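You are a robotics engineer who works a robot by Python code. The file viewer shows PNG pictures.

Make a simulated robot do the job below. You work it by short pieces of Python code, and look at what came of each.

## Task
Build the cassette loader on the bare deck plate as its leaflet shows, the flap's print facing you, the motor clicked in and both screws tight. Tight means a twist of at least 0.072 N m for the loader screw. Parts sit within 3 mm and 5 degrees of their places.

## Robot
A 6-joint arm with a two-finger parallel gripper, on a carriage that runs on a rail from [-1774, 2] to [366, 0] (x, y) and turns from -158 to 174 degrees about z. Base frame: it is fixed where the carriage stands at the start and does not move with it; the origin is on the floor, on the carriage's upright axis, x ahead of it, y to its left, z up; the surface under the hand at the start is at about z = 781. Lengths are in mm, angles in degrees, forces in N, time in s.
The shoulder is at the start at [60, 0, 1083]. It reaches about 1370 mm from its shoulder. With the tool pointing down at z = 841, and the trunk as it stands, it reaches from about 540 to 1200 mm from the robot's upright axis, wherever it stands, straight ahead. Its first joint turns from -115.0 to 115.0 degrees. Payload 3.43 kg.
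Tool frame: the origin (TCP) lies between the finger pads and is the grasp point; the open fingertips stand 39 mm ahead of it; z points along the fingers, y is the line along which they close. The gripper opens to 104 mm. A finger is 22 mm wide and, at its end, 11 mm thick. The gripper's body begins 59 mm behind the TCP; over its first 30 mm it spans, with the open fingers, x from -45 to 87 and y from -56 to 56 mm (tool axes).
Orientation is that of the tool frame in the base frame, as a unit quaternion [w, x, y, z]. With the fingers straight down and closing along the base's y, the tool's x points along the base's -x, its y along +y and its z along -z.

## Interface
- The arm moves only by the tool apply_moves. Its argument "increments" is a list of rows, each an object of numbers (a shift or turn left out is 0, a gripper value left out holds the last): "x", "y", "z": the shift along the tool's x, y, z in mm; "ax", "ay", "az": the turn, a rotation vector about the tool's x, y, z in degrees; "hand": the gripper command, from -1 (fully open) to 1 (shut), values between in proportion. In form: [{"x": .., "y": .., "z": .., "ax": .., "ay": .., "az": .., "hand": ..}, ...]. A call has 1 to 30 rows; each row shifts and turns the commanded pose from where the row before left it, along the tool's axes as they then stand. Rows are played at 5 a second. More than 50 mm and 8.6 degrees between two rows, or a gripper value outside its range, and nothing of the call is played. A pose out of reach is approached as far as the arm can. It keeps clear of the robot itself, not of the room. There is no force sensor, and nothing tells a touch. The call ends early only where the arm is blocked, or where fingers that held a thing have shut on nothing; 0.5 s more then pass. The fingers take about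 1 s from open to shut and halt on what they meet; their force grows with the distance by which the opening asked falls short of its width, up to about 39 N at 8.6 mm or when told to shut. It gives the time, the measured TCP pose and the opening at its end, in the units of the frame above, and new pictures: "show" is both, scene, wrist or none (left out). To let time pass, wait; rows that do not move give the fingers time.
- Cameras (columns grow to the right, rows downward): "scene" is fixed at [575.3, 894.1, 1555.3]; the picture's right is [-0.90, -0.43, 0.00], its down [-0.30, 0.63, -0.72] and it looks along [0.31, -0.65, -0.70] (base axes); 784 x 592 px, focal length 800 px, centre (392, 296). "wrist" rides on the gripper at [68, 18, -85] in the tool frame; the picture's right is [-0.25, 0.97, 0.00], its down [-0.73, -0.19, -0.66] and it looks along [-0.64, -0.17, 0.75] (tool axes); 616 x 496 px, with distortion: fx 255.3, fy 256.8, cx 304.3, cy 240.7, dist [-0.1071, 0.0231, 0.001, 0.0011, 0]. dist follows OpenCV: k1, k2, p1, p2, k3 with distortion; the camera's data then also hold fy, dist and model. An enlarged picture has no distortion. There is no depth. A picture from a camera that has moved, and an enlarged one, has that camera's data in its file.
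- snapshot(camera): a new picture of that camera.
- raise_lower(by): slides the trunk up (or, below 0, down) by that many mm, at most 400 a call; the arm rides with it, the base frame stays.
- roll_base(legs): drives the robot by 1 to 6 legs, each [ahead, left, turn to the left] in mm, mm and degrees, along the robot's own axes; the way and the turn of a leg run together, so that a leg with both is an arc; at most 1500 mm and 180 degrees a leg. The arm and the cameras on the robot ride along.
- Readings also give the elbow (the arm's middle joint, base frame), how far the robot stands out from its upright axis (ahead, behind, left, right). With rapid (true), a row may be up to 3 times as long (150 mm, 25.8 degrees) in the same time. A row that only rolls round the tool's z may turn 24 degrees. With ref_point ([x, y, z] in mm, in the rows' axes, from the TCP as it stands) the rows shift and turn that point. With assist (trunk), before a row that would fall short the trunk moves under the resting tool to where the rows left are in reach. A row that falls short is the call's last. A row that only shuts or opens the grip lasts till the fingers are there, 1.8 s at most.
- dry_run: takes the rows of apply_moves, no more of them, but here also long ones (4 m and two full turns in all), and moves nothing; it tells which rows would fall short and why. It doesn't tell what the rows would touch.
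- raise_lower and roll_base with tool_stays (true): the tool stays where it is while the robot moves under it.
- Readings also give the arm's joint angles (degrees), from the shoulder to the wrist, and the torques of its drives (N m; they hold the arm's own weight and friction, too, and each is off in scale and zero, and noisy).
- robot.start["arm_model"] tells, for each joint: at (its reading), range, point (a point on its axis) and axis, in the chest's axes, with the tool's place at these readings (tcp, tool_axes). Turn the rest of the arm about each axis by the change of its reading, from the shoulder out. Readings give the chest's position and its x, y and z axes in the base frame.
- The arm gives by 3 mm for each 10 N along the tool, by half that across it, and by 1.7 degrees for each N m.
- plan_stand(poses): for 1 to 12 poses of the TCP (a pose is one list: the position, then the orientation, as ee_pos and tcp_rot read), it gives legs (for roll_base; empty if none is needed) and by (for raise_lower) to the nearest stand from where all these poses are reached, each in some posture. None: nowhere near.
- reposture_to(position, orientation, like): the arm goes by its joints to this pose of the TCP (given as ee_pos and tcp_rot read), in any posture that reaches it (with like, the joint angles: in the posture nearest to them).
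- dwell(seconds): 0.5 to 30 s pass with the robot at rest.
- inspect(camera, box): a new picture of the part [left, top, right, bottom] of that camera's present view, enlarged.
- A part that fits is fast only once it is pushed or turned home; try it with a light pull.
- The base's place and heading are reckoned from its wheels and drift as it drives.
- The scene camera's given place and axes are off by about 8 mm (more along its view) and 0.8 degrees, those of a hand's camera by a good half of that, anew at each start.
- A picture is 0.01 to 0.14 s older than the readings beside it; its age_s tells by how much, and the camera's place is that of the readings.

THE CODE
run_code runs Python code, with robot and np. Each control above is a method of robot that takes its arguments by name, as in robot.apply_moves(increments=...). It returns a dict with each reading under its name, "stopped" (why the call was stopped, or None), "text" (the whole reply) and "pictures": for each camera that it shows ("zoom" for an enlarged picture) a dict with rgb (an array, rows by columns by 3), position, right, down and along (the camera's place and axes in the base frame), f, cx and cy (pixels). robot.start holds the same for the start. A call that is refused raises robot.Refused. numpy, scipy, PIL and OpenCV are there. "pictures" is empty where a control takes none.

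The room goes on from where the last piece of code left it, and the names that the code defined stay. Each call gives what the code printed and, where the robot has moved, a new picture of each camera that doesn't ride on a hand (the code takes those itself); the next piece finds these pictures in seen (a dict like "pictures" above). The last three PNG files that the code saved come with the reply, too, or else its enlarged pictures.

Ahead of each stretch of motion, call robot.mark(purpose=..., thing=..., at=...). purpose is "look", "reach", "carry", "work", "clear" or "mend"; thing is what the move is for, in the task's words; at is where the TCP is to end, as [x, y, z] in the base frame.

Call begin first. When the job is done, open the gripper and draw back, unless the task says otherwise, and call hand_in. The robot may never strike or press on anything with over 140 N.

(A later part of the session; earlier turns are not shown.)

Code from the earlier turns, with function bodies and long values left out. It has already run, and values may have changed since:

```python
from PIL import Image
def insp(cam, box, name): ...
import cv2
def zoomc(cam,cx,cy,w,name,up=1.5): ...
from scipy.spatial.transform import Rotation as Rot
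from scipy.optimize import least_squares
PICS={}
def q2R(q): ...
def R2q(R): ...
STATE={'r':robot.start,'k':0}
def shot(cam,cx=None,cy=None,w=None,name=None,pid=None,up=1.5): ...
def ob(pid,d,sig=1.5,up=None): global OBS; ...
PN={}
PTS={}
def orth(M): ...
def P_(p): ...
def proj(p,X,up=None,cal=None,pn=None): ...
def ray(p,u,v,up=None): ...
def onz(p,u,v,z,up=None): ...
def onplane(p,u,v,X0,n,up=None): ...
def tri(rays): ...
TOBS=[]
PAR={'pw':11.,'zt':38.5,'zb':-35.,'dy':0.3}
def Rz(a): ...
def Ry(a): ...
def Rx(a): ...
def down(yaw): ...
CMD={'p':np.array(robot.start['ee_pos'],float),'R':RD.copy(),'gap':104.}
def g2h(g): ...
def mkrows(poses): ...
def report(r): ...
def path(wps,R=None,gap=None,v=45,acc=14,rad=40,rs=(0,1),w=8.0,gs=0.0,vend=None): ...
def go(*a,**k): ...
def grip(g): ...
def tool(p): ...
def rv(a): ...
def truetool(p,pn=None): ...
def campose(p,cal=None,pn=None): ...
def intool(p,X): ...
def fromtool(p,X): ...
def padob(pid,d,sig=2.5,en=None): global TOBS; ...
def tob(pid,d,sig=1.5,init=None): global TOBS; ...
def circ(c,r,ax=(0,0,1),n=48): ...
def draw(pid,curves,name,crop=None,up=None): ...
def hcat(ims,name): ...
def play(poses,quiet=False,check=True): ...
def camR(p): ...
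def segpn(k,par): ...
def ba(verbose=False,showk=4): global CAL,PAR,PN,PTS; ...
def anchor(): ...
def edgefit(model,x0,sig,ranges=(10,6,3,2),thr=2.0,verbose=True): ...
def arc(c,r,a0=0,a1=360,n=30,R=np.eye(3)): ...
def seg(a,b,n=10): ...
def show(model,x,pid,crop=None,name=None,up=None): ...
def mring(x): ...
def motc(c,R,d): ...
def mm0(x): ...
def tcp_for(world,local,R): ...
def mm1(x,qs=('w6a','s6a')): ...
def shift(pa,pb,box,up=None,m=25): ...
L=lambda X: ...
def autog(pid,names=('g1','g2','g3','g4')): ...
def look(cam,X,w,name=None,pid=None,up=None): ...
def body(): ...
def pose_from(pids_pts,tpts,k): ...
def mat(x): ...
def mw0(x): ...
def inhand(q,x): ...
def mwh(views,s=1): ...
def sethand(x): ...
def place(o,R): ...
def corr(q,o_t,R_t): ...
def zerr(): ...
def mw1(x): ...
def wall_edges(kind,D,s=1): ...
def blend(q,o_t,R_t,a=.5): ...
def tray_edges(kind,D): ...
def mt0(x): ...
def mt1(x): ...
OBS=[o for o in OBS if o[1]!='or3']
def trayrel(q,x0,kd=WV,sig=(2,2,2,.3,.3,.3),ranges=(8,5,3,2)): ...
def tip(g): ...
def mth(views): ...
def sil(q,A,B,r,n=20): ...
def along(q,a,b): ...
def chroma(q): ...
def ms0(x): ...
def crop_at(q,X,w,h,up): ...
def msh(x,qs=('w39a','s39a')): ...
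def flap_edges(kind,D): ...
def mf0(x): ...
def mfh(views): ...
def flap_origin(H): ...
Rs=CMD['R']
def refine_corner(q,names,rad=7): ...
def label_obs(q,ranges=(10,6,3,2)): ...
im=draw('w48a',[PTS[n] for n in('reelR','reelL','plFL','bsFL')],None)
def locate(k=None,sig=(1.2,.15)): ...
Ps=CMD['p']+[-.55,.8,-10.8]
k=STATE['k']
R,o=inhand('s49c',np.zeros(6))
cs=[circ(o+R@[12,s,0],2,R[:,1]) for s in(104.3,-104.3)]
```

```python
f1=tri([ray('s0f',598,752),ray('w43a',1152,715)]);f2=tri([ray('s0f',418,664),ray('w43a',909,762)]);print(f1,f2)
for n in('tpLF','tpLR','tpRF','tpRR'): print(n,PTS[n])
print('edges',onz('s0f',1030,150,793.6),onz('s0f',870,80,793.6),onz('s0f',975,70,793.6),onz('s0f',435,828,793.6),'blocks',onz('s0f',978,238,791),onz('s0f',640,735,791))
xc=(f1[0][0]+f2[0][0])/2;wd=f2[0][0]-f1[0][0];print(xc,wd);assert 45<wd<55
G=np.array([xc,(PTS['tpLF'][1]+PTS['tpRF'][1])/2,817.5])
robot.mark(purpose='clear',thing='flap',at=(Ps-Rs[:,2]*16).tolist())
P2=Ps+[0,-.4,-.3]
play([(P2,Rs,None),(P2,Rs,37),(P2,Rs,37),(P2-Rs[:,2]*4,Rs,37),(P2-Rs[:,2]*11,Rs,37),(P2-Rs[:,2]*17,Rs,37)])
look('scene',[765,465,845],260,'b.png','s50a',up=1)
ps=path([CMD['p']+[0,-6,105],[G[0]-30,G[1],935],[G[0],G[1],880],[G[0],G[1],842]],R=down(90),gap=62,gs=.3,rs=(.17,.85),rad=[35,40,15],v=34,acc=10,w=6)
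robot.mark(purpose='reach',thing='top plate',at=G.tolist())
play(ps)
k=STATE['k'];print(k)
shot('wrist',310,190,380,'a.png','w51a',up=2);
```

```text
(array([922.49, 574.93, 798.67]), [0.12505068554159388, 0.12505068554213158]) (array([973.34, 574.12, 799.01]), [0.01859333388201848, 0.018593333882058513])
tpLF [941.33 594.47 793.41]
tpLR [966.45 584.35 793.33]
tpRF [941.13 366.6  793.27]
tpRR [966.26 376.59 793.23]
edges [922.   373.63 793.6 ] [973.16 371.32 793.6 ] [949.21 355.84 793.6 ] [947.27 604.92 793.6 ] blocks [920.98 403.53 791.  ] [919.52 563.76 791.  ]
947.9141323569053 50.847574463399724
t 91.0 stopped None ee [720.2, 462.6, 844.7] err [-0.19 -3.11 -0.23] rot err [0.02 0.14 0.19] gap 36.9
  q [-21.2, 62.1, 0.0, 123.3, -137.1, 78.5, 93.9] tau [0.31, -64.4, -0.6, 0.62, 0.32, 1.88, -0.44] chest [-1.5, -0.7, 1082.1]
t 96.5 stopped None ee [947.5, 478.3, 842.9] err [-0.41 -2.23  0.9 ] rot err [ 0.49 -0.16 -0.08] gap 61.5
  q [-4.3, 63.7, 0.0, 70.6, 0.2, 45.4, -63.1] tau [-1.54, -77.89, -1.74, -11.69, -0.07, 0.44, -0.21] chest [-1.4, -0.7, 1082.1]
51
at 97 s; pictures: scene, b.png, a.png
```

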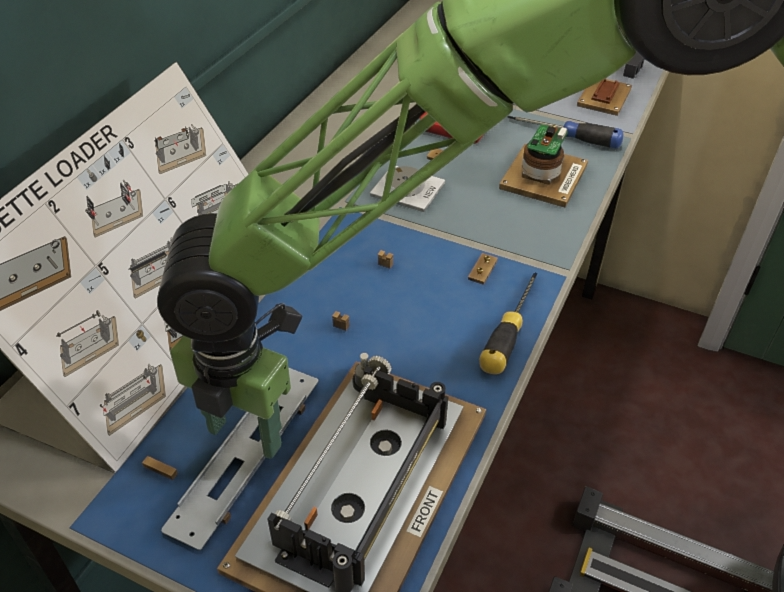

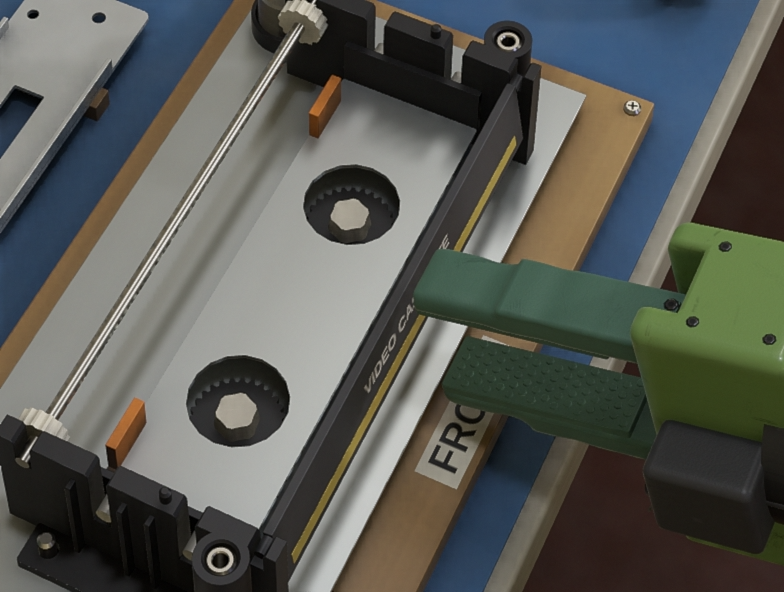

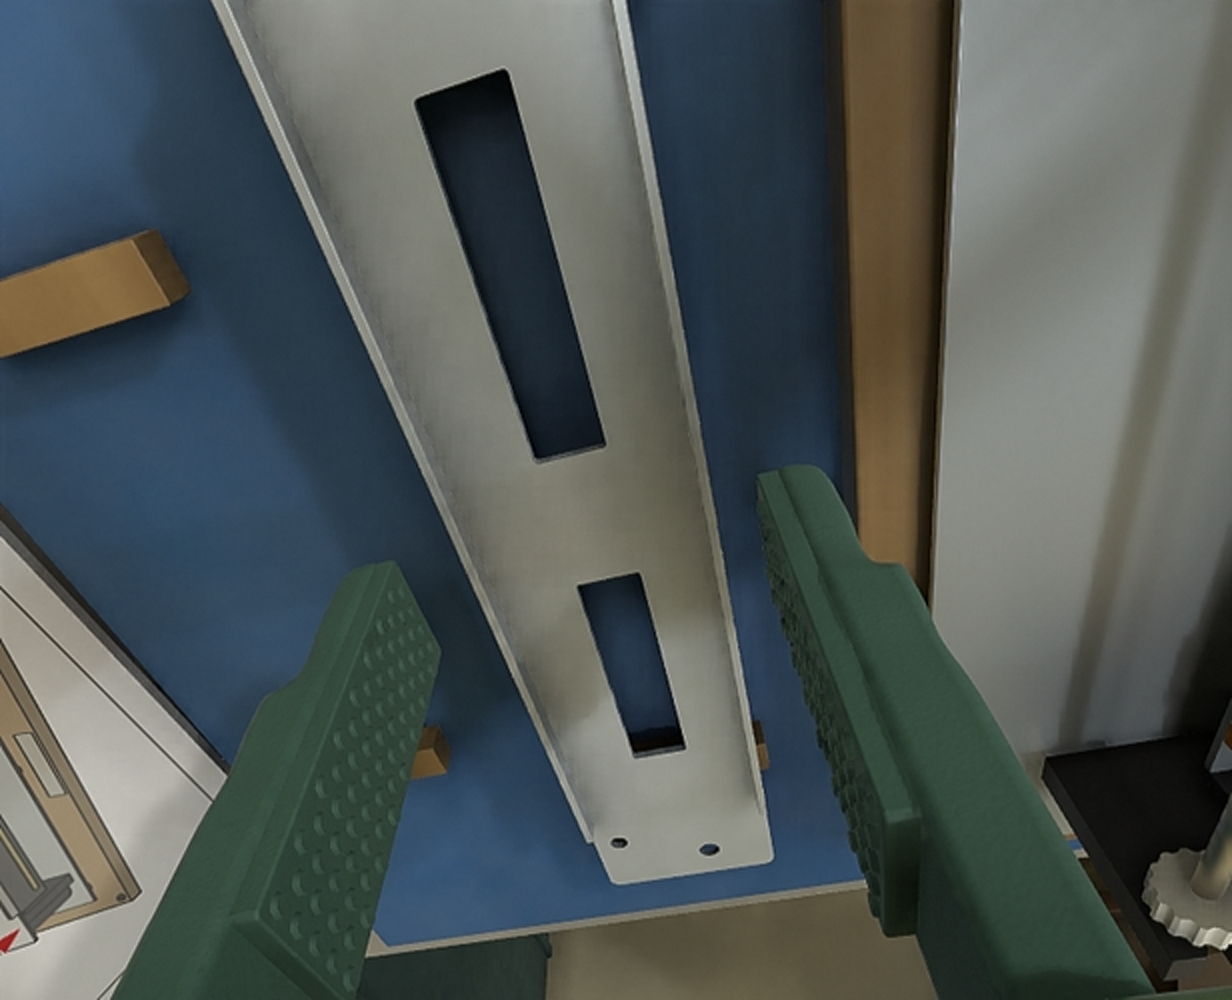

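```python
ob('w51a',dict(ts1=(413,100),ts2=(507,66),ts3=(576,584),ts4=(640,571),tpLR=(619,843),tpLF=(709,849)),1.3)
ba(['tp']);anchor()
look('scene',[950,585,793],110,None,'s51c');look('scene',[950,375,793],110,None,'s51d')
def plate_edges(kind,D):
    xa,xb,ya,yb,xf,xr,hl,r1,r2,hy,px,py=D
    E={'sRr':seg([xb,-yb+2,0],[xb,-ya-2,0],16),'sRf':seg([xa,-yb+2,0],[xa,-ya-2,0],16),'sRe':seg([xa+1.5,-yb,0],[xb-1.5,-yb,0],8),
       'sLr':seg([xb,yb-2,0],[xb,ya+2,0],12),'sLf':seg([xa,yb-2,0],[xa,ya+2,0],12),'sLe':seg([xa+1.5,ya,0],[xb-1.5,ya,0],8),'sLx':seg([xa+1.5,yb,0],[xb-1.5,yb,0],8),
       'eL':seg([xf+4,hl,0],[xr-4,hl,0],12),'eR':seg([xf+4,-hl,0],[xr-4,-hl,0],14),'rL':seg([xr,98,0],[xr,hl-4,0],10),'rR':seg([xr,-104,0],[xr,-hl+4,0],10),
       'hLF':arc([0,hy,0],r1,40,200,12),'hLR':arc([px,py,0],r2,40,200,12),'hRF':arc([0,-hy,0],r1,40,200,12),'hRR':arc([px,-py,0],r2,40,200,12),'eRf':seg([xf+4,-hl,0],[0,-hl,0],8)}
    return [E[k] for k in kind.split()]
def mp0(x):
    R=Rz(x[3]);return [(q,e@R.T+x[:3]) for q,kd in(('w51a','sRr sRf sRe sLr sLf sLe eL'),('s51c','sLf sLx rL hLF hLR'),('s51d','eR rR hRF hRR')) for e in plate_edges(kd,x[4:])]
c=(PTS['tpLF']+PTS['tpRF'])/2
xp=edgefit(mp0,[*c,0,-1.1,12.6,14,70,-19,32,124.5,2.9,2.4,114,25.1,103.9],[1,1,1,1]+[.7]*12,ranges=(5,3,2));PD=xp[4:]
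d=xp[:3]+[(PD[4]+PD[5])/2,0,0]-truetool('w51a')[1];print(d)
G=np.array([CMD['p'][0]+d[0],CMD['p'][1]+d[1],818]);Rg=down(90+xp[3])
go([G+[0,0,12],G],R=Rg,v=12,acc=5,rad=8)
r=grip(0);assert 48<r['finger_gap']<54
HAND={'o':Rg.T@(np.array([-(PD[4]+PD[5])/2,0,xp[2]-818])),'R':down(90).T}
DC=(PTS['postR']+PTS['postL'])/2;PZ=DC[2]+.6+2.2
Pt,Rt=place([DC[0],DC[1],PZ+10],np.eye(3))
robot.mark(purpose='carry',thing='top plate',at=(Pt-[0,0,10]).tolist())
go([[G[0],G[1],918],[Pt[0],Pt[1],918],Pt],R=Rt,rs=(.2,.8),rad=[30,20],v=32,acc=8)
k=STATE['k'];print(k)
shot('wrist',330,190,400,'a.png','w54a',up=2);look('scene',[775,570,865],110,None,'s54c');look('scene',[775,360,865],110,None,'s54d')
hcat([draw(q,[],None,(250,100,950,800)) for q in('s54c','s54d')],'b.png')
```

```text
cost 148.9 dof 556
scene [-1.02 -4.48  6.   -0.3   0.46 -0.21] [1.35 0.97 1.24 0.05 0.07 0.08]
wrist [ 2.3  -3.87  5.42  0.51  0.24  0.11] [0.13 0.27 0.32 0.06 0.06 0.04]
{'pw': 10.74, 'zt': 38.78, 'zb': -30.61, 'dy': 0.85, 'e50': -9.68, 'e38': -11.94, 'Sx': 0.08, 'Sy': -0.01, 'Sz': 0.02, 'Sa': 0.03, 'Sb': 0.01, 'Sc': 0.0, 'e24': -14.49, 'e63': -7.76}
 pn 47 [-0.22  0.54 -0.58 -0.05  0.02  0.13]
 pn 48 [ 0.37 -0.7   0.19  0.04  0.07  0.08]
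 pn 49 [0.02 0.34 0.61 0.04 0.01 0.06]
 pn 51 [ 0.15 -0.4   0.79  0.06 -0.   -0.05]
  outlier w1 (1, 1, 'zb') [[-0.72  3.06]]
  outlier w4a (1, -1, 'zt') [[-3.17 -0.28]]
  outlier w4a (1, 1, 'zt') [[ 3.22 -2.44]]
tpLF [941.5  594.55 792.85] [0.88 0.7  0.69]
tpLR [966.53 584.48 792.87] [0.87 0.71 0.69]
tpRF [941.21 366.68 792.81] [0.63 0.54 0.64]
tpRR [966.34 376.66 792.78] [0.67 0.57 0.71]
edgefit [941.44 480.68 792.88  -0.07  -0.98  12.68  14.2   69.83 -19.    32.06 125.05   2.81   2.48 113.95  25.02 103.92] sd [0.06 0.05 0.14 0.02 0.06 0.07 0.17 0.05 0.7  0.06 0.09 0.05 0.09 0.04 0.1  0.12] med px 0.06 n 176
[ -0.16   0.52 -50.  ]
t 98.1 stopped None ee [946.9, 479.9, 819.3] err [-0.92 -1.18  1.3 ] rot err [ 0.32 -0.16 -0.02] gap 61.5
  q [-4.4, 65.2, 0.0, 70.4, 0.2, 44.2, -63.1] tau [-0.79, -78.85, 0.36, -10.96, 0.26, 0.03, -0.11] chest [-1.4, -0.7, 1082.1]
t 99.2 stopped None ee [946.8, 479.9, 819.5] err [-1.02 -1.18  1.5 ] rot err [ 0.49 -0.16 -0.02] gap 50.0
  q [-4.4, 65.2, 0.0, 70.4, 0.3, 44.2, -63.1] tau [-0.23, -76.47, -1.57, -12.14, 0.13, 0.36, -0.32] chest [-1.5, -0.7, 1082.1]
t 102.2 stopped None ee [777.6, 463.5, 891.3] err [ 0.63 -2.33  0.11] rot err [ 0.32 -0.16 -0.08] gap 50.0
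  q [-8.7, 51.4, 0.0, 97.6, 0.3, 30.8, -58.9] tau [-0.81, -68.5, -1.78, -9.34, 0.17, 0.41, -0.23] chest [-1.4, -0.6, 1082.1]
54
at 102 s; pictures: scene, a.png, b.png
```

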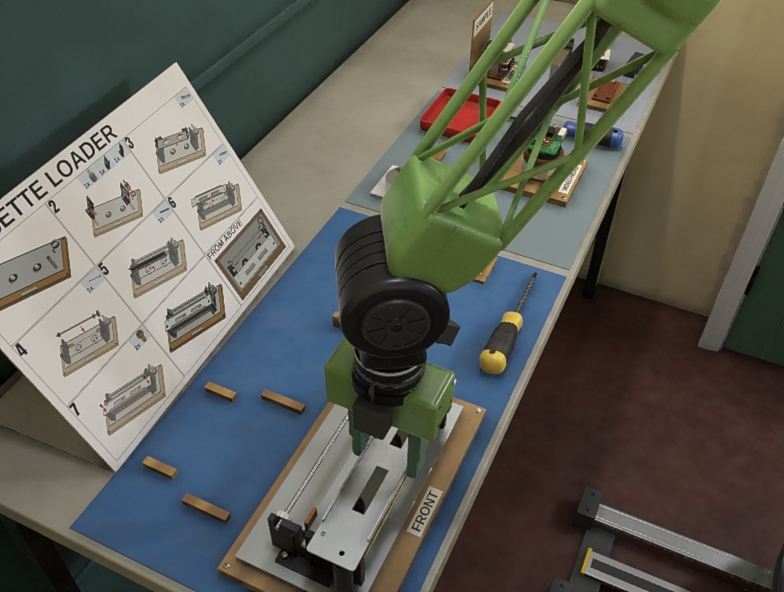

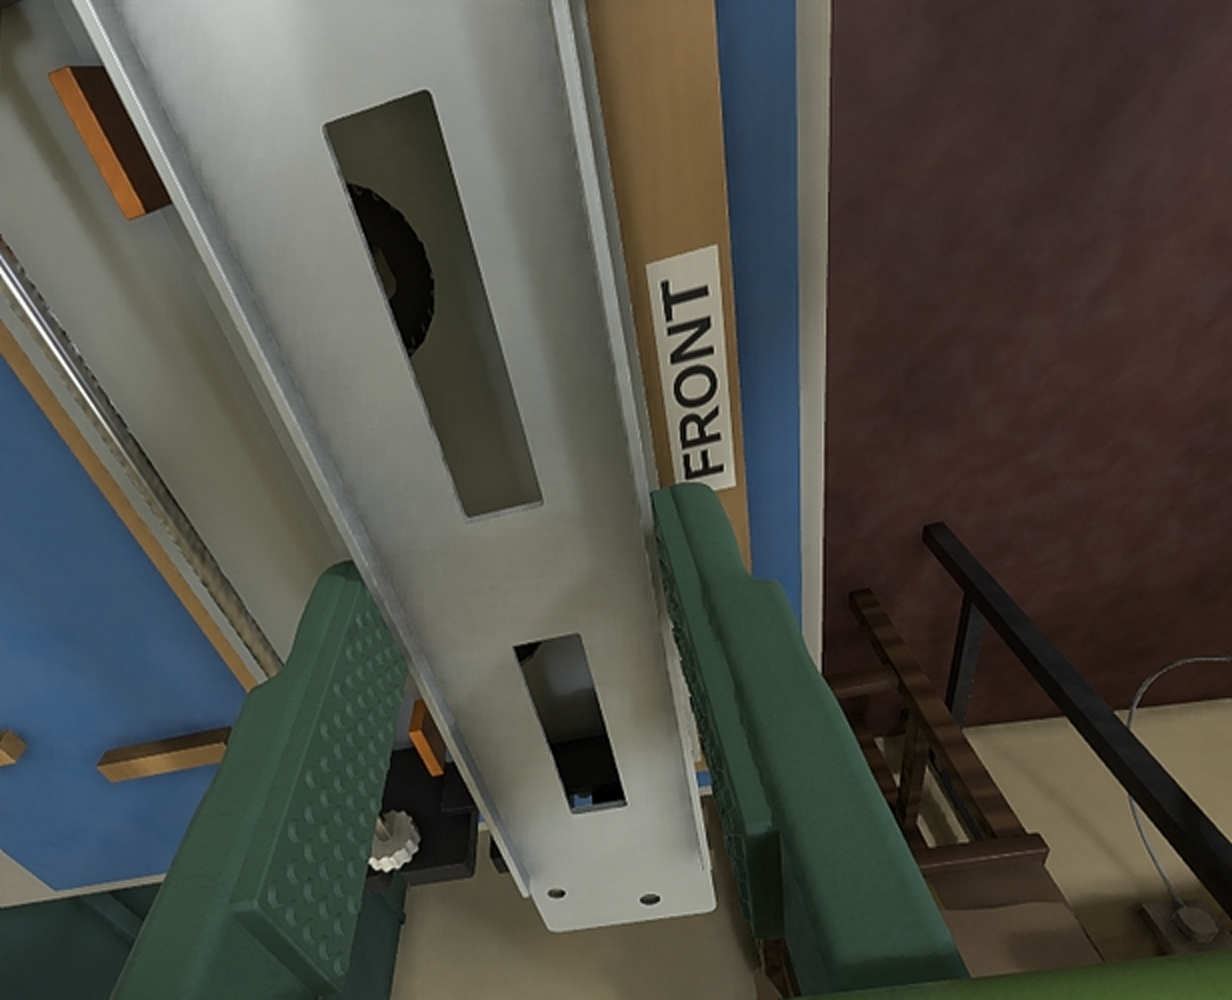

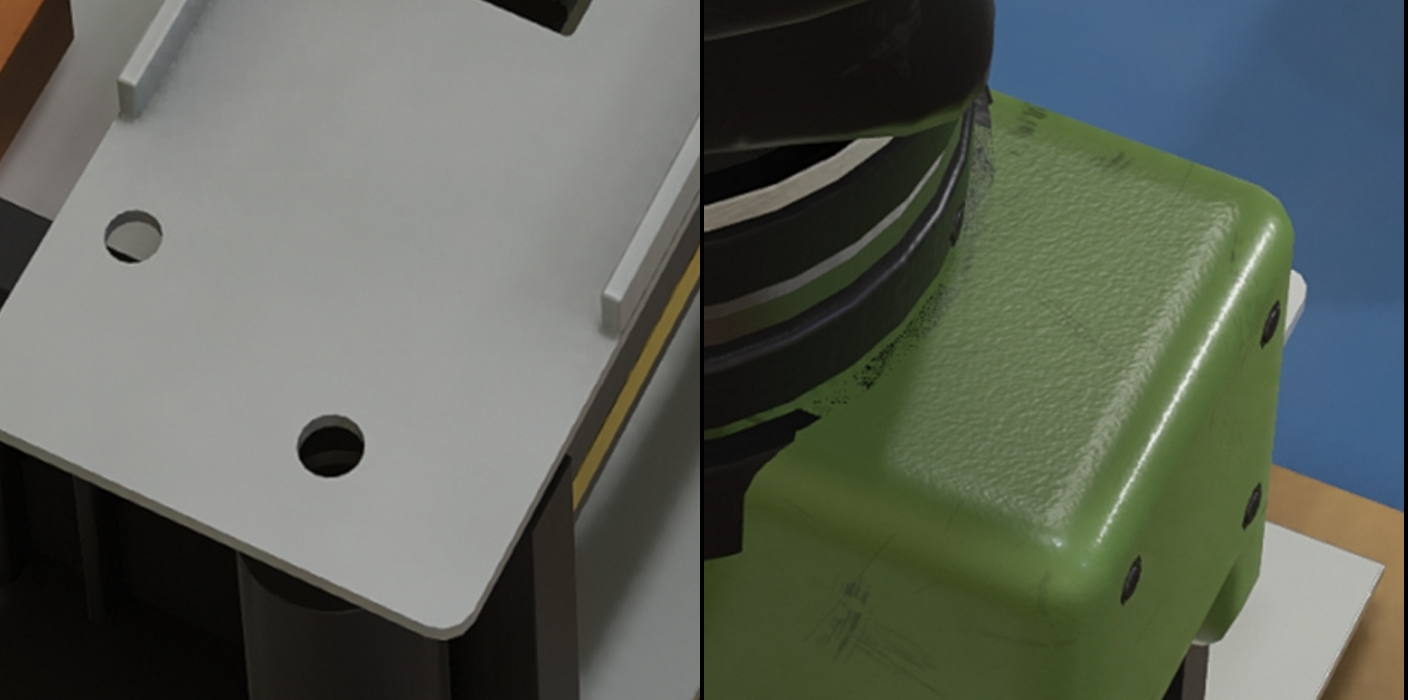

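```python
print([(g,proj('s54d',fromtool('s54d',[PAR[g+a] for a in 'xyz']),1.5)) for g in('g1','g2','g3','g4')])
ob('w54a',dict(lbRR=(645,264),lbFR=(718,243),lbFL=(737,486),dO1=(129,219),dO2=(49,73)),1.3)
ob('w39a',dict(dO1=(587,128)),1.3);ob('s43a',dict(dO1=(378,527),dO2=(433,446)),1)
ba(['post','dL']);anchor()
def mph(views):
    def m(x):
        out=[]
        for q,kd in views:
            R,o=inhand(q,x);out+=[(q,e@R.T+o) for e in plate_edges(kd,PD)]
        return out
    return m
m=mph([('w54a','sRr sRf sRe sLr sLf sLe eL')]);x=edgefit(m,np.zeros(6),[1]*6,ranges=(6,4,3,2))
R,o=inhand('w54a',x);print('wrist only: L',o+R@[0,114,0]-PTS['postL'],'R',o+R@[0,-114,0]-PTS['postR'],np.degrees(Rot.from_matrix(R).as_rotvec()))
m=mph([('w54a','sRr sRf sRe sLr sLf sLe eL'),('s54c','sLx rL hLF hLR')]);x=edgefit(m,x,[1]*6,ranges=(8,5,3,2));sethand(x)
R,o=inhand('w54a',np.zeros(6));print('L',o+R@[0,114,0]-PTS['postL'],'R',o+R@[0,-114,0]-PTS['postR'],np.degrees(Rot.from_matrix(R).as_rotvec()))
zp=PTS['postL'][2]+.6+4.3
pL=onz('s26c',665,396,zp);pR=onz('s26b',669,298,zp);print('pins',pL,pR,'holes',o+R@[25,103.9,0],o+R@[25,-103.9,0])
hcat([show(m,np.zeros(6),'w54a',(300,50,760,950))[::1],show(m,np.zeros(6),'s54c',(230,50,900,780))],'a.png')
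```

```text
[('g1', array([681.36, 698.49])), ('g2', array([820.49, 439.88])), ('g3', array([666.09, 878.38])), ('g4', array([802.42, 621.  ]))]
cost 155.2 dof 566
scene [-1.08 -4.46  5.74 -0.3   0.47 -0.21] [1.35 0.96 1.23 0.05 0.07 0.08]
wrist [ 2.31 -3.8   5.32  0.51  0.23  0.11] [0.13 0.27 0.32 0.06 0.06 0.04]
{'pw': 10.74, 'zt': 38.69, 'zb': -30.72, 'dy': 0.86, 'e50': -9.68, 'e38': -11.94, 'Sx': 0.05, 'Sy': 0.05, 'Sz': 0.0, 'Sa': 0.0, 'Sb': 0.0, 'Sc': -0.01, 'e24': -14.49, 'e63': -7.76}
 pn 48 [ 0.35 -0.72  0.21  0.04  0.07  0.09]
 pn 49 [-0.01  0.33  0.63  0.04  0.01  0.06]
 pn 51 [ 0.09 -0.32  0.74  0.06  0.   -0.05]
 pn 54 [ 0.87 -0.12  0.36 -0.   -0.06 -0.06]
  outlier w1 (1, 1, 'zb') [[-0.7   3.06]]
  outlier w4a (1, -1, 'zt') [[-3.18 -0.28]]
  outlier w4a (1, 1, 'zt') [[ 3.28 -2.45]]
postR [770.45 351.9  853.32] [0.53 0.52 0.6 ]
postL [770.37 579.89 853.34] [0.79 0.64 0.59]
dL_pin [795.8  569.25 858.66] [0.79 0.64 0.65]
dL_tfi [754.85 565.7  854.09] [0.78 0.65 0.65]
edgefit [-0.48 -0.38 -0.84 -0.16  0.32 -0.07] sd [0.05 0.05 0.2  0.11 0.49 0.06] med px 0.18 n 90
wrist only: L [ 0.83 -0.5  11.93] R [ 0.2  -0.51 12.59] [-0.16  0.26 -0.14]
edgefit [-0.6  -0.58 -0.49 -0.21  0.1   0.03] sd [0.04 0.04 0.14 0.09 0.21 0.03] med px 0.25 n 132
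L [ 0.5 -0.7 12.2] R [ 0.28 -0.71 13.03] [-0.21  0.04 -0.04]
pins [795.97 569.06 858.24] [795.47 361.03 858.24] holes [795.87 569.08 865.55] [795.74 361.28 866.3 ]
at 102 s; pictures: a.png
```

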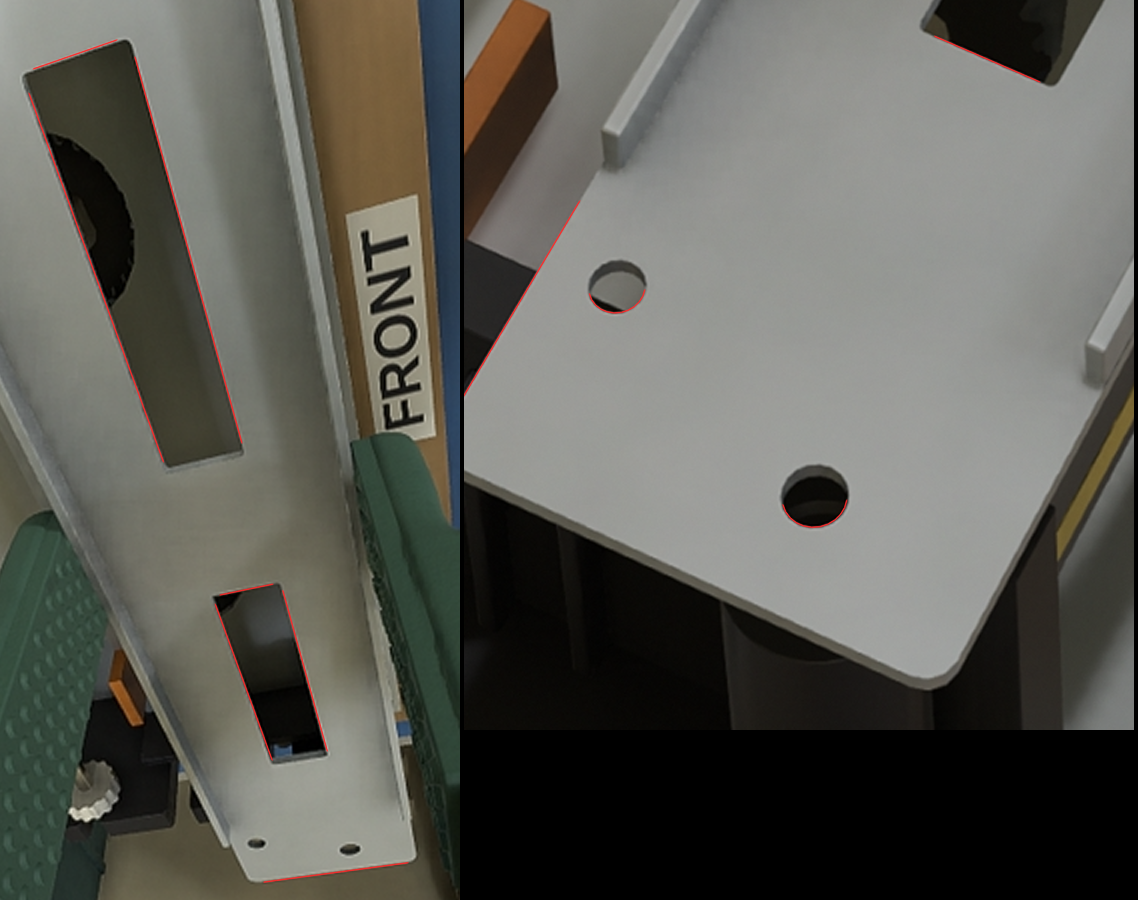

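```python
tob('s54d',dict(g1=(677,679),g2=(817,425),g4=(798,607)),2)
locate(54,sig=(1.2,.25))
x=edgefit(m,np.zeros(6),[1]*6,ranges=(8,5,3,2));sethand(x)
R,o=inhand('w54a',np.zeros(6));print('L',o+R@[0,114,0]-PTS['postL'],'R',o+R@[0,-114,0]-PTS['postR'],np.degrees(Rot.from_matrix(R).as_rotvec()))
DC=(PTS['postR']+PTS['postL'])/2;PZ=DC[2]+.6+2.1
Ps,Rs=corr('w54a',[DC[0]+.1,DC[1]-.3,PZ],Rz(-.03));print(Ps-CMD['p'])
assert np.abs((Ps-CMD['p'])[:2]).max()<1.8
play([(Ps+[0,0,h],Rs,None) for h in (8.5,7,5.5,4.2,3,1.8,.6,-.6)])
k=STATE['k'];print(k)
shot('wrist',330,190,400,None,'w55a',up=2);look('scene',[775,570,857],110,None,'s55c');look('scene',[775,360,857],110,None,'s55d')
m1=mph([('w55a','sRr sRf sRe sLr sLf sLe eL')]);x=edgefit(m1,np.zeros(6),[1]*6,ranges=(6,4,3,2))
hcat([draw(q,[],None,(250,100,950,800)) for q in('s55c','s55d')],'b.png');draw('w55a',[],'a.png',(0,0,850,560));
```

```text
pose off 54 [ 0.86 -0.54  0.59  0.28 -0.08  0.  ] sd [0.11 0.12 0.28] cost 4.9 n 5 3
edgefit [ 0.06  0.32 -0.43 -0.09  0.   -0.01] sd [0.04 0.05 0.14 0.1  0.21 0.03] med px 0.25 n 132
L [ 0.44 -0.68 12.4 ] R [ 0.44 -0.69 12.44] [-0.01  0.03  0.02]
[-0.35  0.38 -9.72]
t 103.9 stopped None ee [777.3, 464.5, 882.8] err [ 0.62 -1.77  1.92] rot err [ 0.31 -0.14  0.06] gap 50.0
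  q [-8.7, 52.0, 0.0, 97.7, 0.4, 30.1, -58.9] tau [0.5, -65.83, -0.75, -5.95, 0.5, -0.02, -0.66] chest [-1.6, -0.8, 1082.2]
55
edgefit [ 0.04 -0.12  0.14  0.1   0.2  -0.08] sd [0.05 0.05 0.19 0.1  0.47 0.06] med px 0.09 n 90
at 104 s; pictures: scene, b.png, a.png
```

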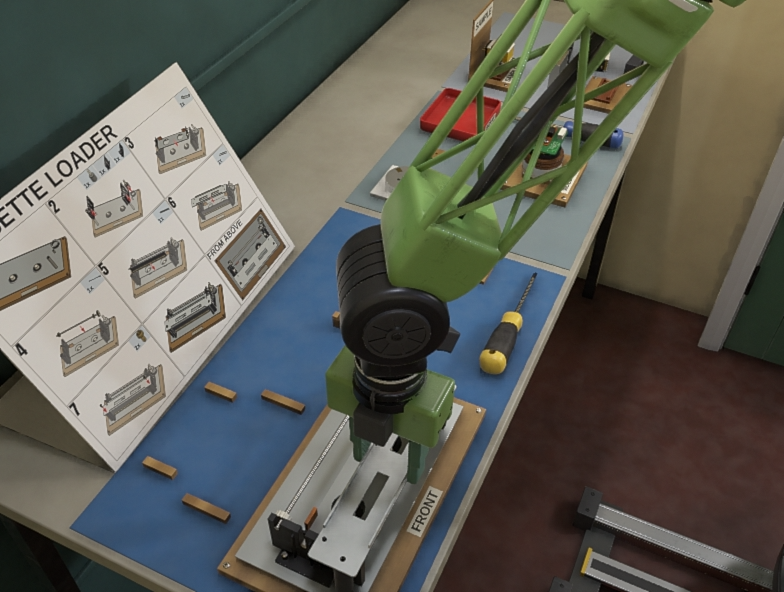

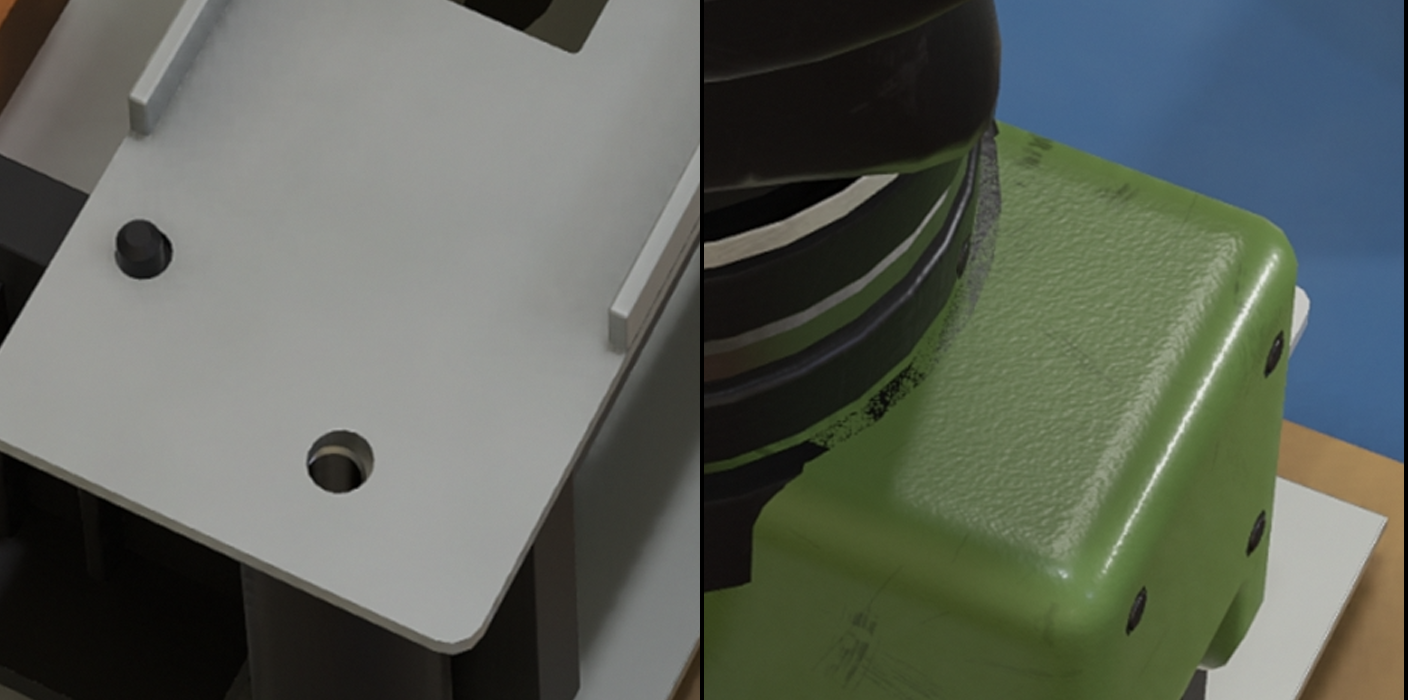

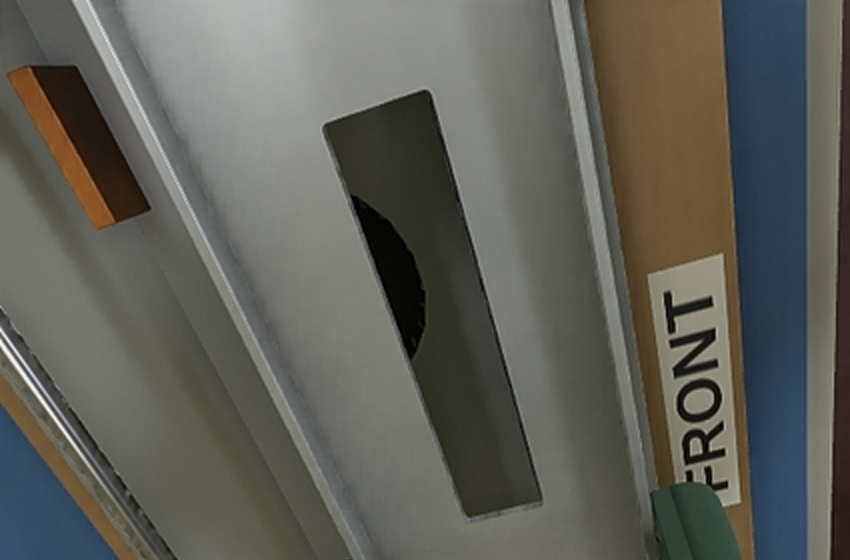

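```python
robot.mark(purpose='clear',thing='top plate',at=(Ps+[0,0,30]).tolist())
grip(60)
S=PTS['sc2'].copy();print(S,PTS['sc1'],PTS['blk4'])
robot.mark(purpose='reach',thing='loader screw',at=[float(S[0]),float(S[1]),813.5])
go([[Ps[0],Ps[1],925],[S[0],S[1]+130,915],[S[0],S[1],865],[S[0],S[1],828]],R=down(110),gap=18,gs=.15,rs=(.15,.85),rad=[22,50,25])
k=STATE['k'];print(k)
shot('wrist',310,190,200,'a.png','w57a',up=2);look('scene',S+[0,-12,0],60,None,'s57a',up=1);shot('scene',141,338,24,None,'s57b',up=1)
hcat([PICS['s57a']['rgb'],PICS['s57b']['rgb'][:,100:684]],'b.png')
look('scene',[780,362,857],100,'c.png','s57d',up=1);look('scene',[780,570,857],100,None,'s57c',up=1);
```

```text
t 104.4 stopped None ee [776.9, 463.9, 880.8] err [ 0.22 -2.37 -0.08] rot err [ 0.31 -0.14  0.06] gap 60.4
  q [-8.7, 52.1, 0.0, 97.7, 0.3, 30.0, -58.9] tau [-0.7, -66.47, -0.43, -6.97, 0.25, 0.11, -0.25] chest [-1.5, -0.8, 1082.1]
[816.28  84.5  795.66] [816.23  56.47 795.65] [828.2   98.48 787.4 ]
t 107.6 stopped None ee [813.9, 79.8, 827.3] err [-2.38 -4.7  -0.7 ] rot err [ 0.06 -0.32 -0.05] gap 18.3
  q [18.3, 52.5, 0.0, 109.7, 0.1, 17.5, -105.6] tau [-0.72, -64.79, -0.56, -5.02, 0.1, 0.2, -0.5] chest [-1.5, -0.8, 1082.2]
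57
at 108 s; pictures: scene, a.png, b.png, c.png
```

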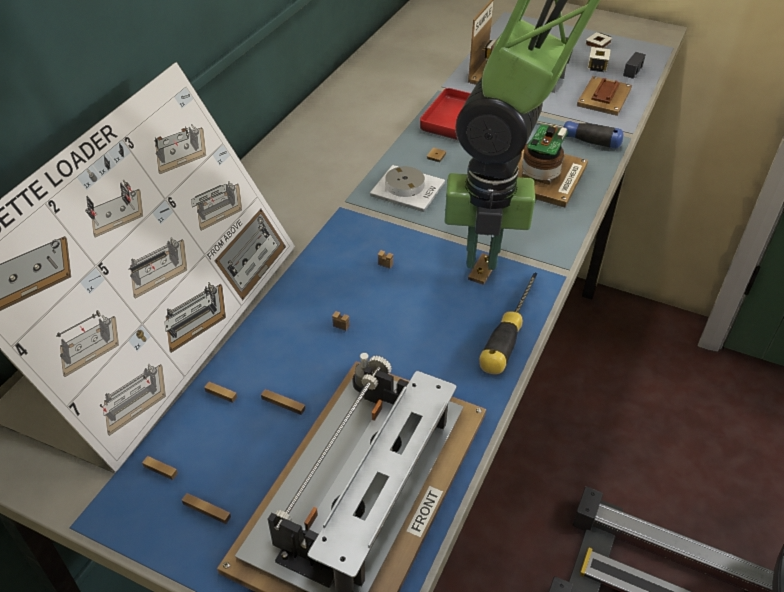

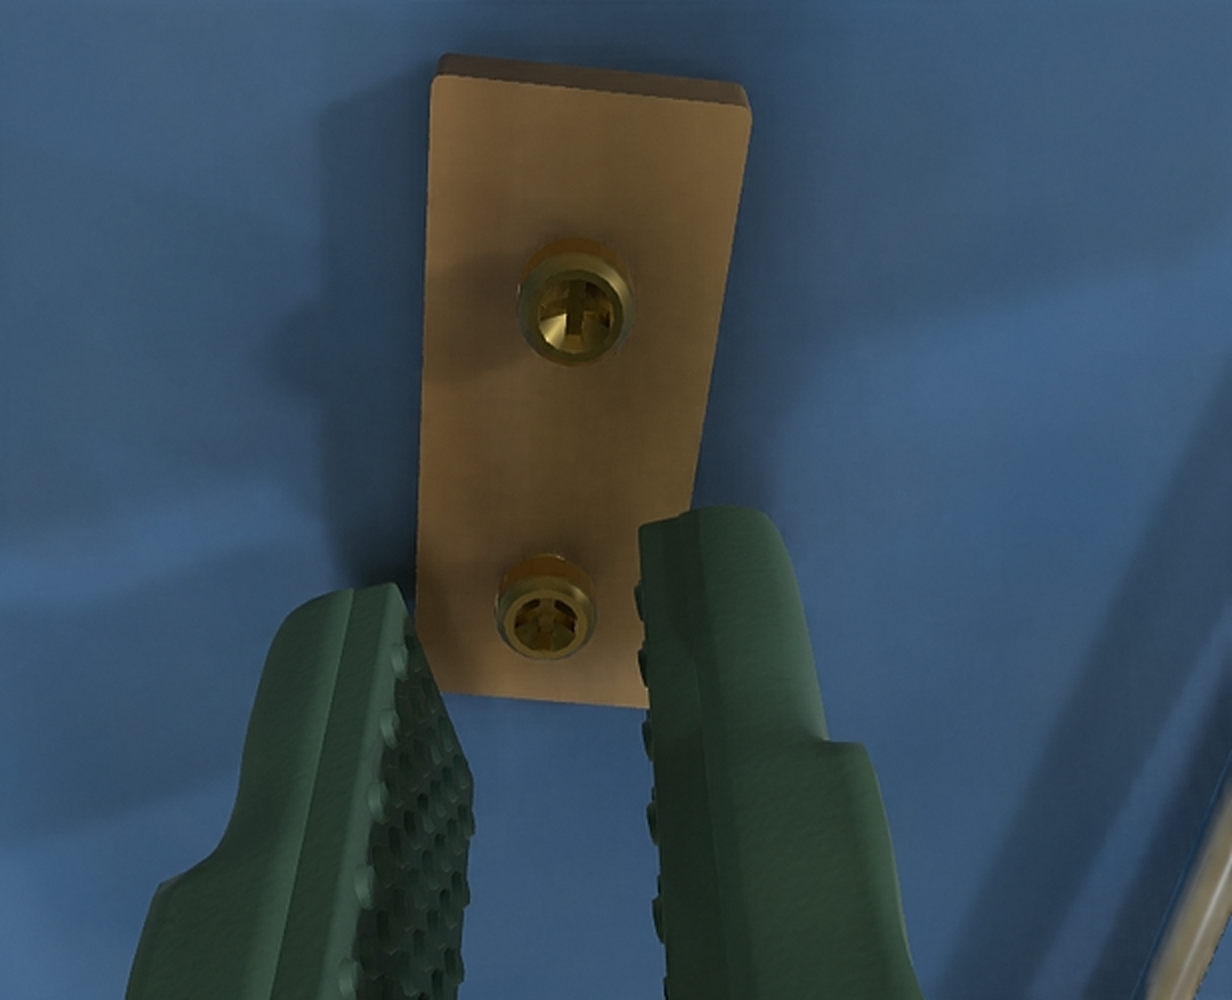

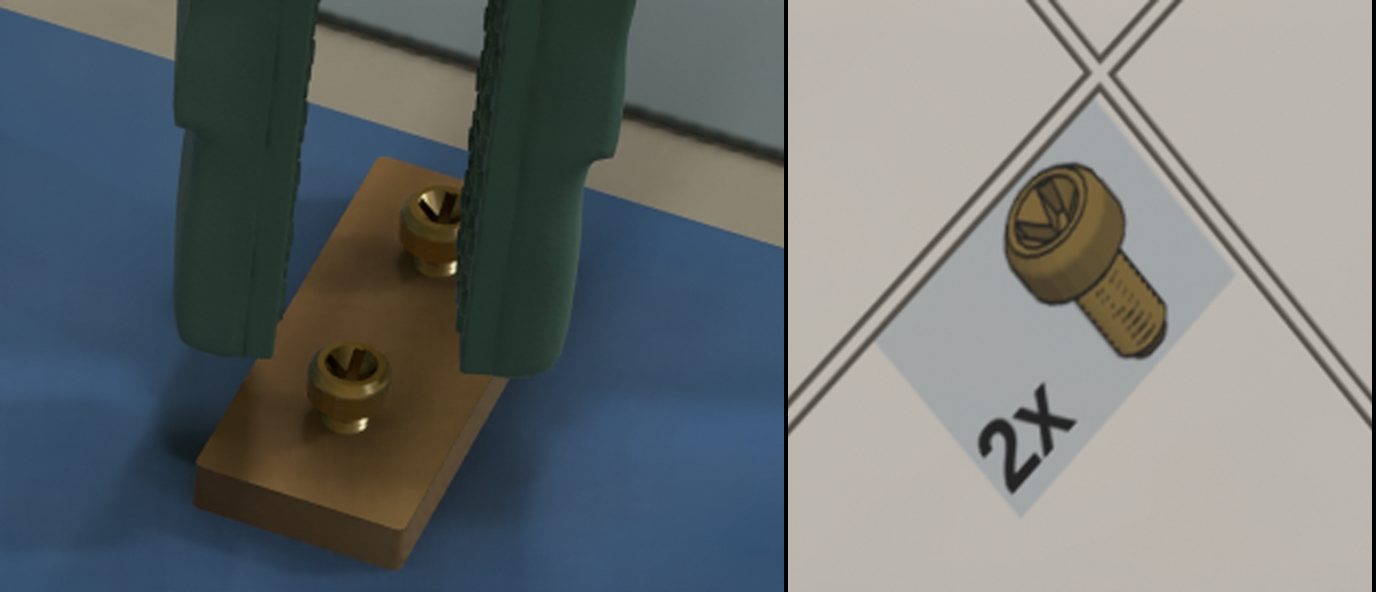

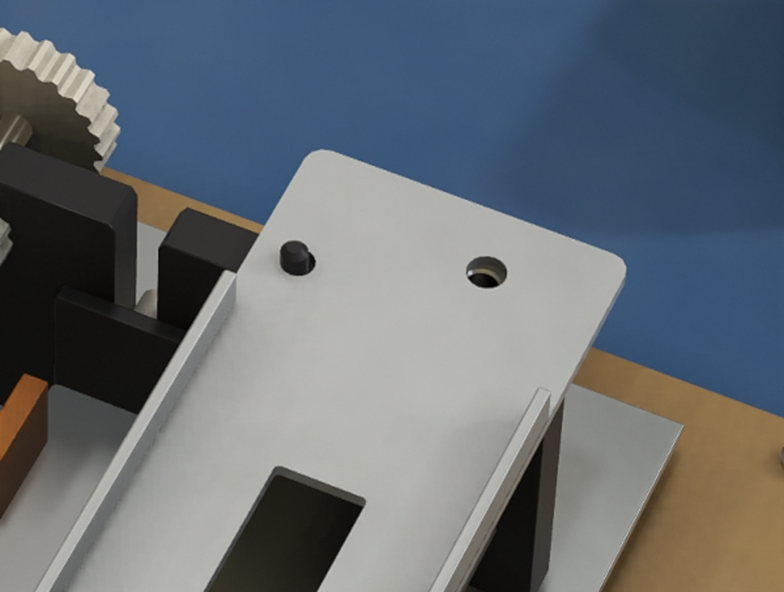

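```python
ob('w57a',dict(sc1=(575,313),sc2=(545,627),blk1=(432,74),blk2=(753,106)),1.5)
ob('s57a',dict(sc2=(352,364)),1.5)
padob('s57a',{(-1,-1,'zt'):(272,358),(-1,1,'zt'):(462,372)},2,'e18');padob('w57a',{(1,-1,'zt'):(399,581),(1,1,'zt'):(638,526)},2.5,'e18')
ba(['sc','blk','post']);anchor()
S=PTS['sc2'];print(intool('w57a',S))
chroma('w57a');
def mh0(x):
    r,za,zb=x;out=[]
    for s in(PTS['sc1'],PTS['sc2']): out+=[('s0b',arc(s-[0,0,zb],r,25,190)),('s18a',arc(s-[0,0,zb],r,25,190)),('w1b',arc(s-[0,0,za],r,0,360,40)),('s18a',arc(s-[0,0,za],r,25,190))]
    return out
xh0=edgefit(mh0,[4.6,1.3,4.5],[.3,.5,1],ranges=(3,2));HR,HA,HB=xh0
cs=[c for s in(PTS['sc1'],PTS['sc2']) for c in(circ(s,3.6),circ(s-[0,0,HA],HR),circ(s-[0,0,HB],HR),(circ([s[0],s[1],PTS['blk4'][2]],2.5),(0,255,0)))]
hcat([draw('w57a',cs,None,crop_at('w57a',S,350,400,4),4),draw('s57a',cs,None,crop_at('s57a',S-[0,0,4],350,400,2.5),2.5),draw('s18a',cs,None,crop_at('s18a',S-[0,0,4],350,400,5),5)],'a.png')
```

```text
cost 167.2 dof 590
scene [-0.82 -4.35  6.67 -0.29  0.46 -0.22] [1.33 0.96 1.18 0.05 0.07 0.07]
wrist [ 2.3  -3.83  5.47  0.51  0.23  0.1 ] [0.13 0.26 0.31 0.06 0.06 0.04]
{'pw': 10.73, 'zt': 38.69, 'zb': -30.64, 'dy': 0.81, 'e50': -9.68, 'e38': -11.94, 'Sx': -0.04, 'Sy': -0.43, 'Sz': -0.13, 'Sa': 0.03, 'Sb': 0.0, 'Sc': 0.01, 'e24': -14.5, 'e63': -7.78, 'e18': -15.58}
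 pn 49 [0.05 0.36 0.57 0.02 0.01 0.05]
 pn 51 [ 0.03 -0.36  0.74  0.06  0.   -0.04]
 pn 54 [ 0.91 -0.49  0.65  0.2  -0.06 -0.03]
 pn 57 [-0.42 -1.28 -0.58 -0.04 -0.    0.02]
  outlier w1 (1, 1, 'zb') [[-0.77  3.14]]
  outlier w4a (1, 1, 'zt') [[ 3.18 -2.3 ]]
sc1 [816.27  56.45 795.64] [0.4  0.42 0.56]
sc2 [816.27  84.66 795.89] [0.4  0.42 0.54]
blk1 [828.15  42.59 787.74] [0.41 0.43 0.66]
blk2 [804.25  42.61 787.71] [0.41 0.43 0.64]
blk3 [803.99  99.47 788.54] [0.62 0.86 1.11]
blk4 [828.2   98.52 787.55] [0.41 0.42 0.56]
postR [770.5  351.61 853.24] [0.52 0.51 0.6 ]
postL [770.36 579.44 853.25] [0.78 0.61 0.59]
[-1.57 -1.04 31.3 ]
edgefit [4.49 1.07 4.09] sd [0.02 0.05 0.04] med px 0.29 n 263
at 108 s; pictures: a.png
```

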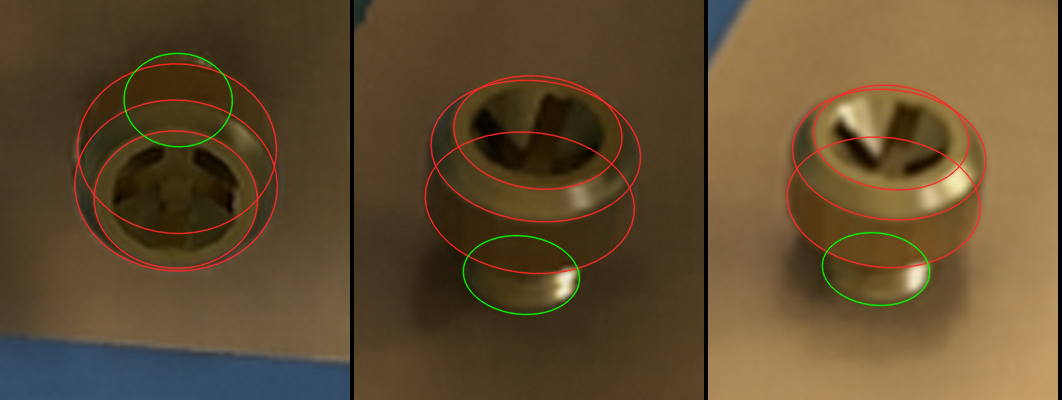

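```python
def tip(g): return PAR['zt']+0.45-0.181*(104-g)
HZ0=tip(9)-4.6
Rg=CMD['R'];st=intool('w57a',S);G=CMD['p']+Rg@(st-[0,0,HZ0]);print(G)
go([G+[0,0,6],G],v=6,acc=3,rad=4,gap=15)
k=STATE['k'];print(k)
shot('wrist',310,190,200,None,'w58a',up=2);look('scene',S,60,None,'s58a',up=1)
def blockfit(q):
    qc=chroma(q);z=787.7
    E=[seg([828.2,45,z],[828.2,72,z],16),seg([804.25,45,z],[804.25,62,z],12),seg([806,42.6,z-6],[826,42.6,z-6],14)]
    return -edgefit(lambda x:[(qc,e+x) for e in E]+[(q,seg([806,42.6,z],[826,42.6,z],14)+x)],np.zeros(3),[1,1,.6],ranges=(8,5,3,2))
b57=blockfit('w57a');b58=blockfit('w58a');PN[k]=np.r_[b58-b57,0,0,0];print(intool('w58a',S))
def headcs(q,top): return [circ(top,3.6),circ(top-[0,0,HA],HR),circ(top-[0,0,HB],HR)]
axis=lambda q:[(fromtool(q,[0,0,HZ0]),(0,255,0))]
hcat([draw('w58a',headcs('w58a',S)+axis('w58a'),None,crop_at('w58a',S,500,450,4),4),draw('s58a',headcs('s58a',S)+[(fromtool('s58a',[[-10.7,s*(15/2+.8),tip(15)-.45],[10.7,s*(15/2+.8),tip(15)-.45]]),(0,255,0)) for s in(1,-1)],None,crop_at('s58a',S,600,450,2),2)],'a.png')
```

```text
[816.7   85.95 813.81]
t 108.9 stopped None ee [816.3, 83.3, 814.8] err [-0.4  -2.65  0.99] rot err [ 0.03 -0.32 -0.06] gap 15.0
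  q [18.0, 53.6, 0.0, 109.4, 0.0, 16.8, -105.4] tau [-0.36, -63.2, -1.02, -4.36, 0.28, 0.19, -0.32] chest [-1.5, -0.8, 1082.1]
58
edgefit [ 0.03 -0.34  1.32] sd [0.02 0.06 0.22] med px 0.06 n 59
edgefit [ 0.01 -0.48  0.8 ] sd [0.02 0.05 0.17] med px 0.07 n 59
[ 1.21  0.91 18.44]
at 109 s; pictures: scene, a.png
```

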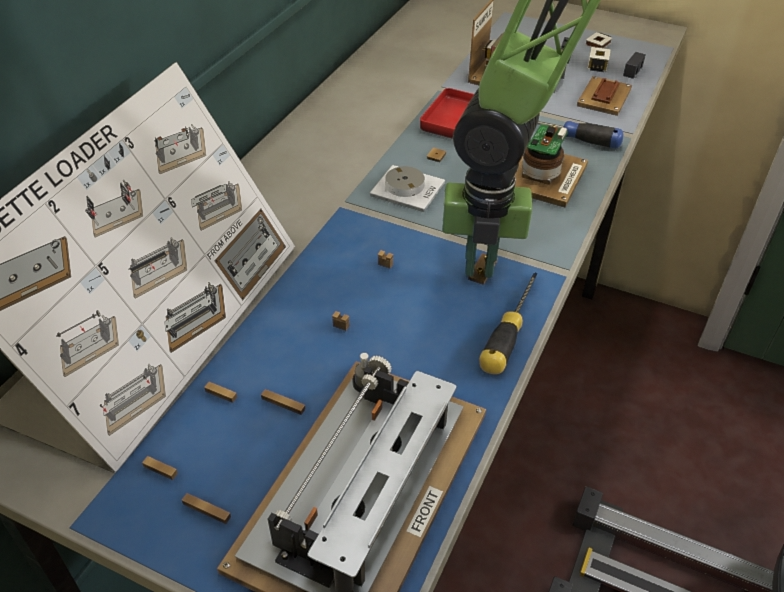

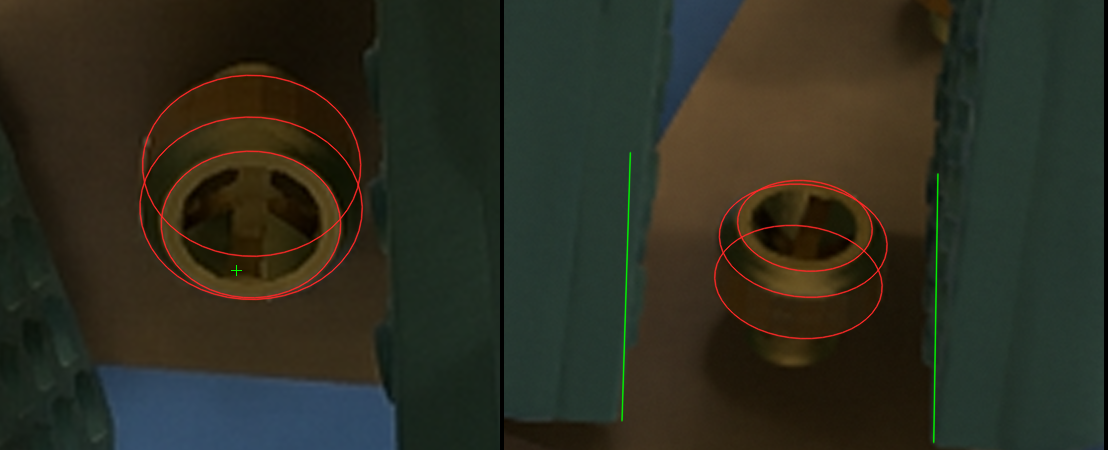

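```python
def meas_block(S):
    k=STATE['k'];q='w%da'%k;shot('wrist',310,190,200,None,q,up=2);PN.pop(k,None);b=blockfit(q);PN[k]=np.r_[b-b57,0,0,0];e=intool(q,S)-[0,0,HZ0];print(k,'dev',PN[k][:3],'head off',e);return e
e=intool('w58a',S)-[0,0,HZ0]
play([(CMD['p']+Rg@e*f,Rg,None) for f in(.35,.7)]);e=meas_block(S)
```

```text
t 109.6 stopped None ee [815.0, 82.5, 813.8] err [-1.39 -2.44  0.76] rot err [ 0.03 -0.32 -0.06] gap 15.0
  q [18.2, 53.7, 0.0, 109.4, 0.1, 16.6, -105.5] tau [0.55, -65.48, -1.64, -5.05, 0.45, 0.24, -0.26] chest [-1.5, -0.7, 1082.1]
edgefit [0.17 0.05 1.65] sd [0.02 0.05 0.17] med px 0.13 n 59
59 dev [-0.13 -0.38 -0.33] head off [-0.08 -0.05 -0.52]
at 110 s; pictures: scene, 379_zoom.png
```

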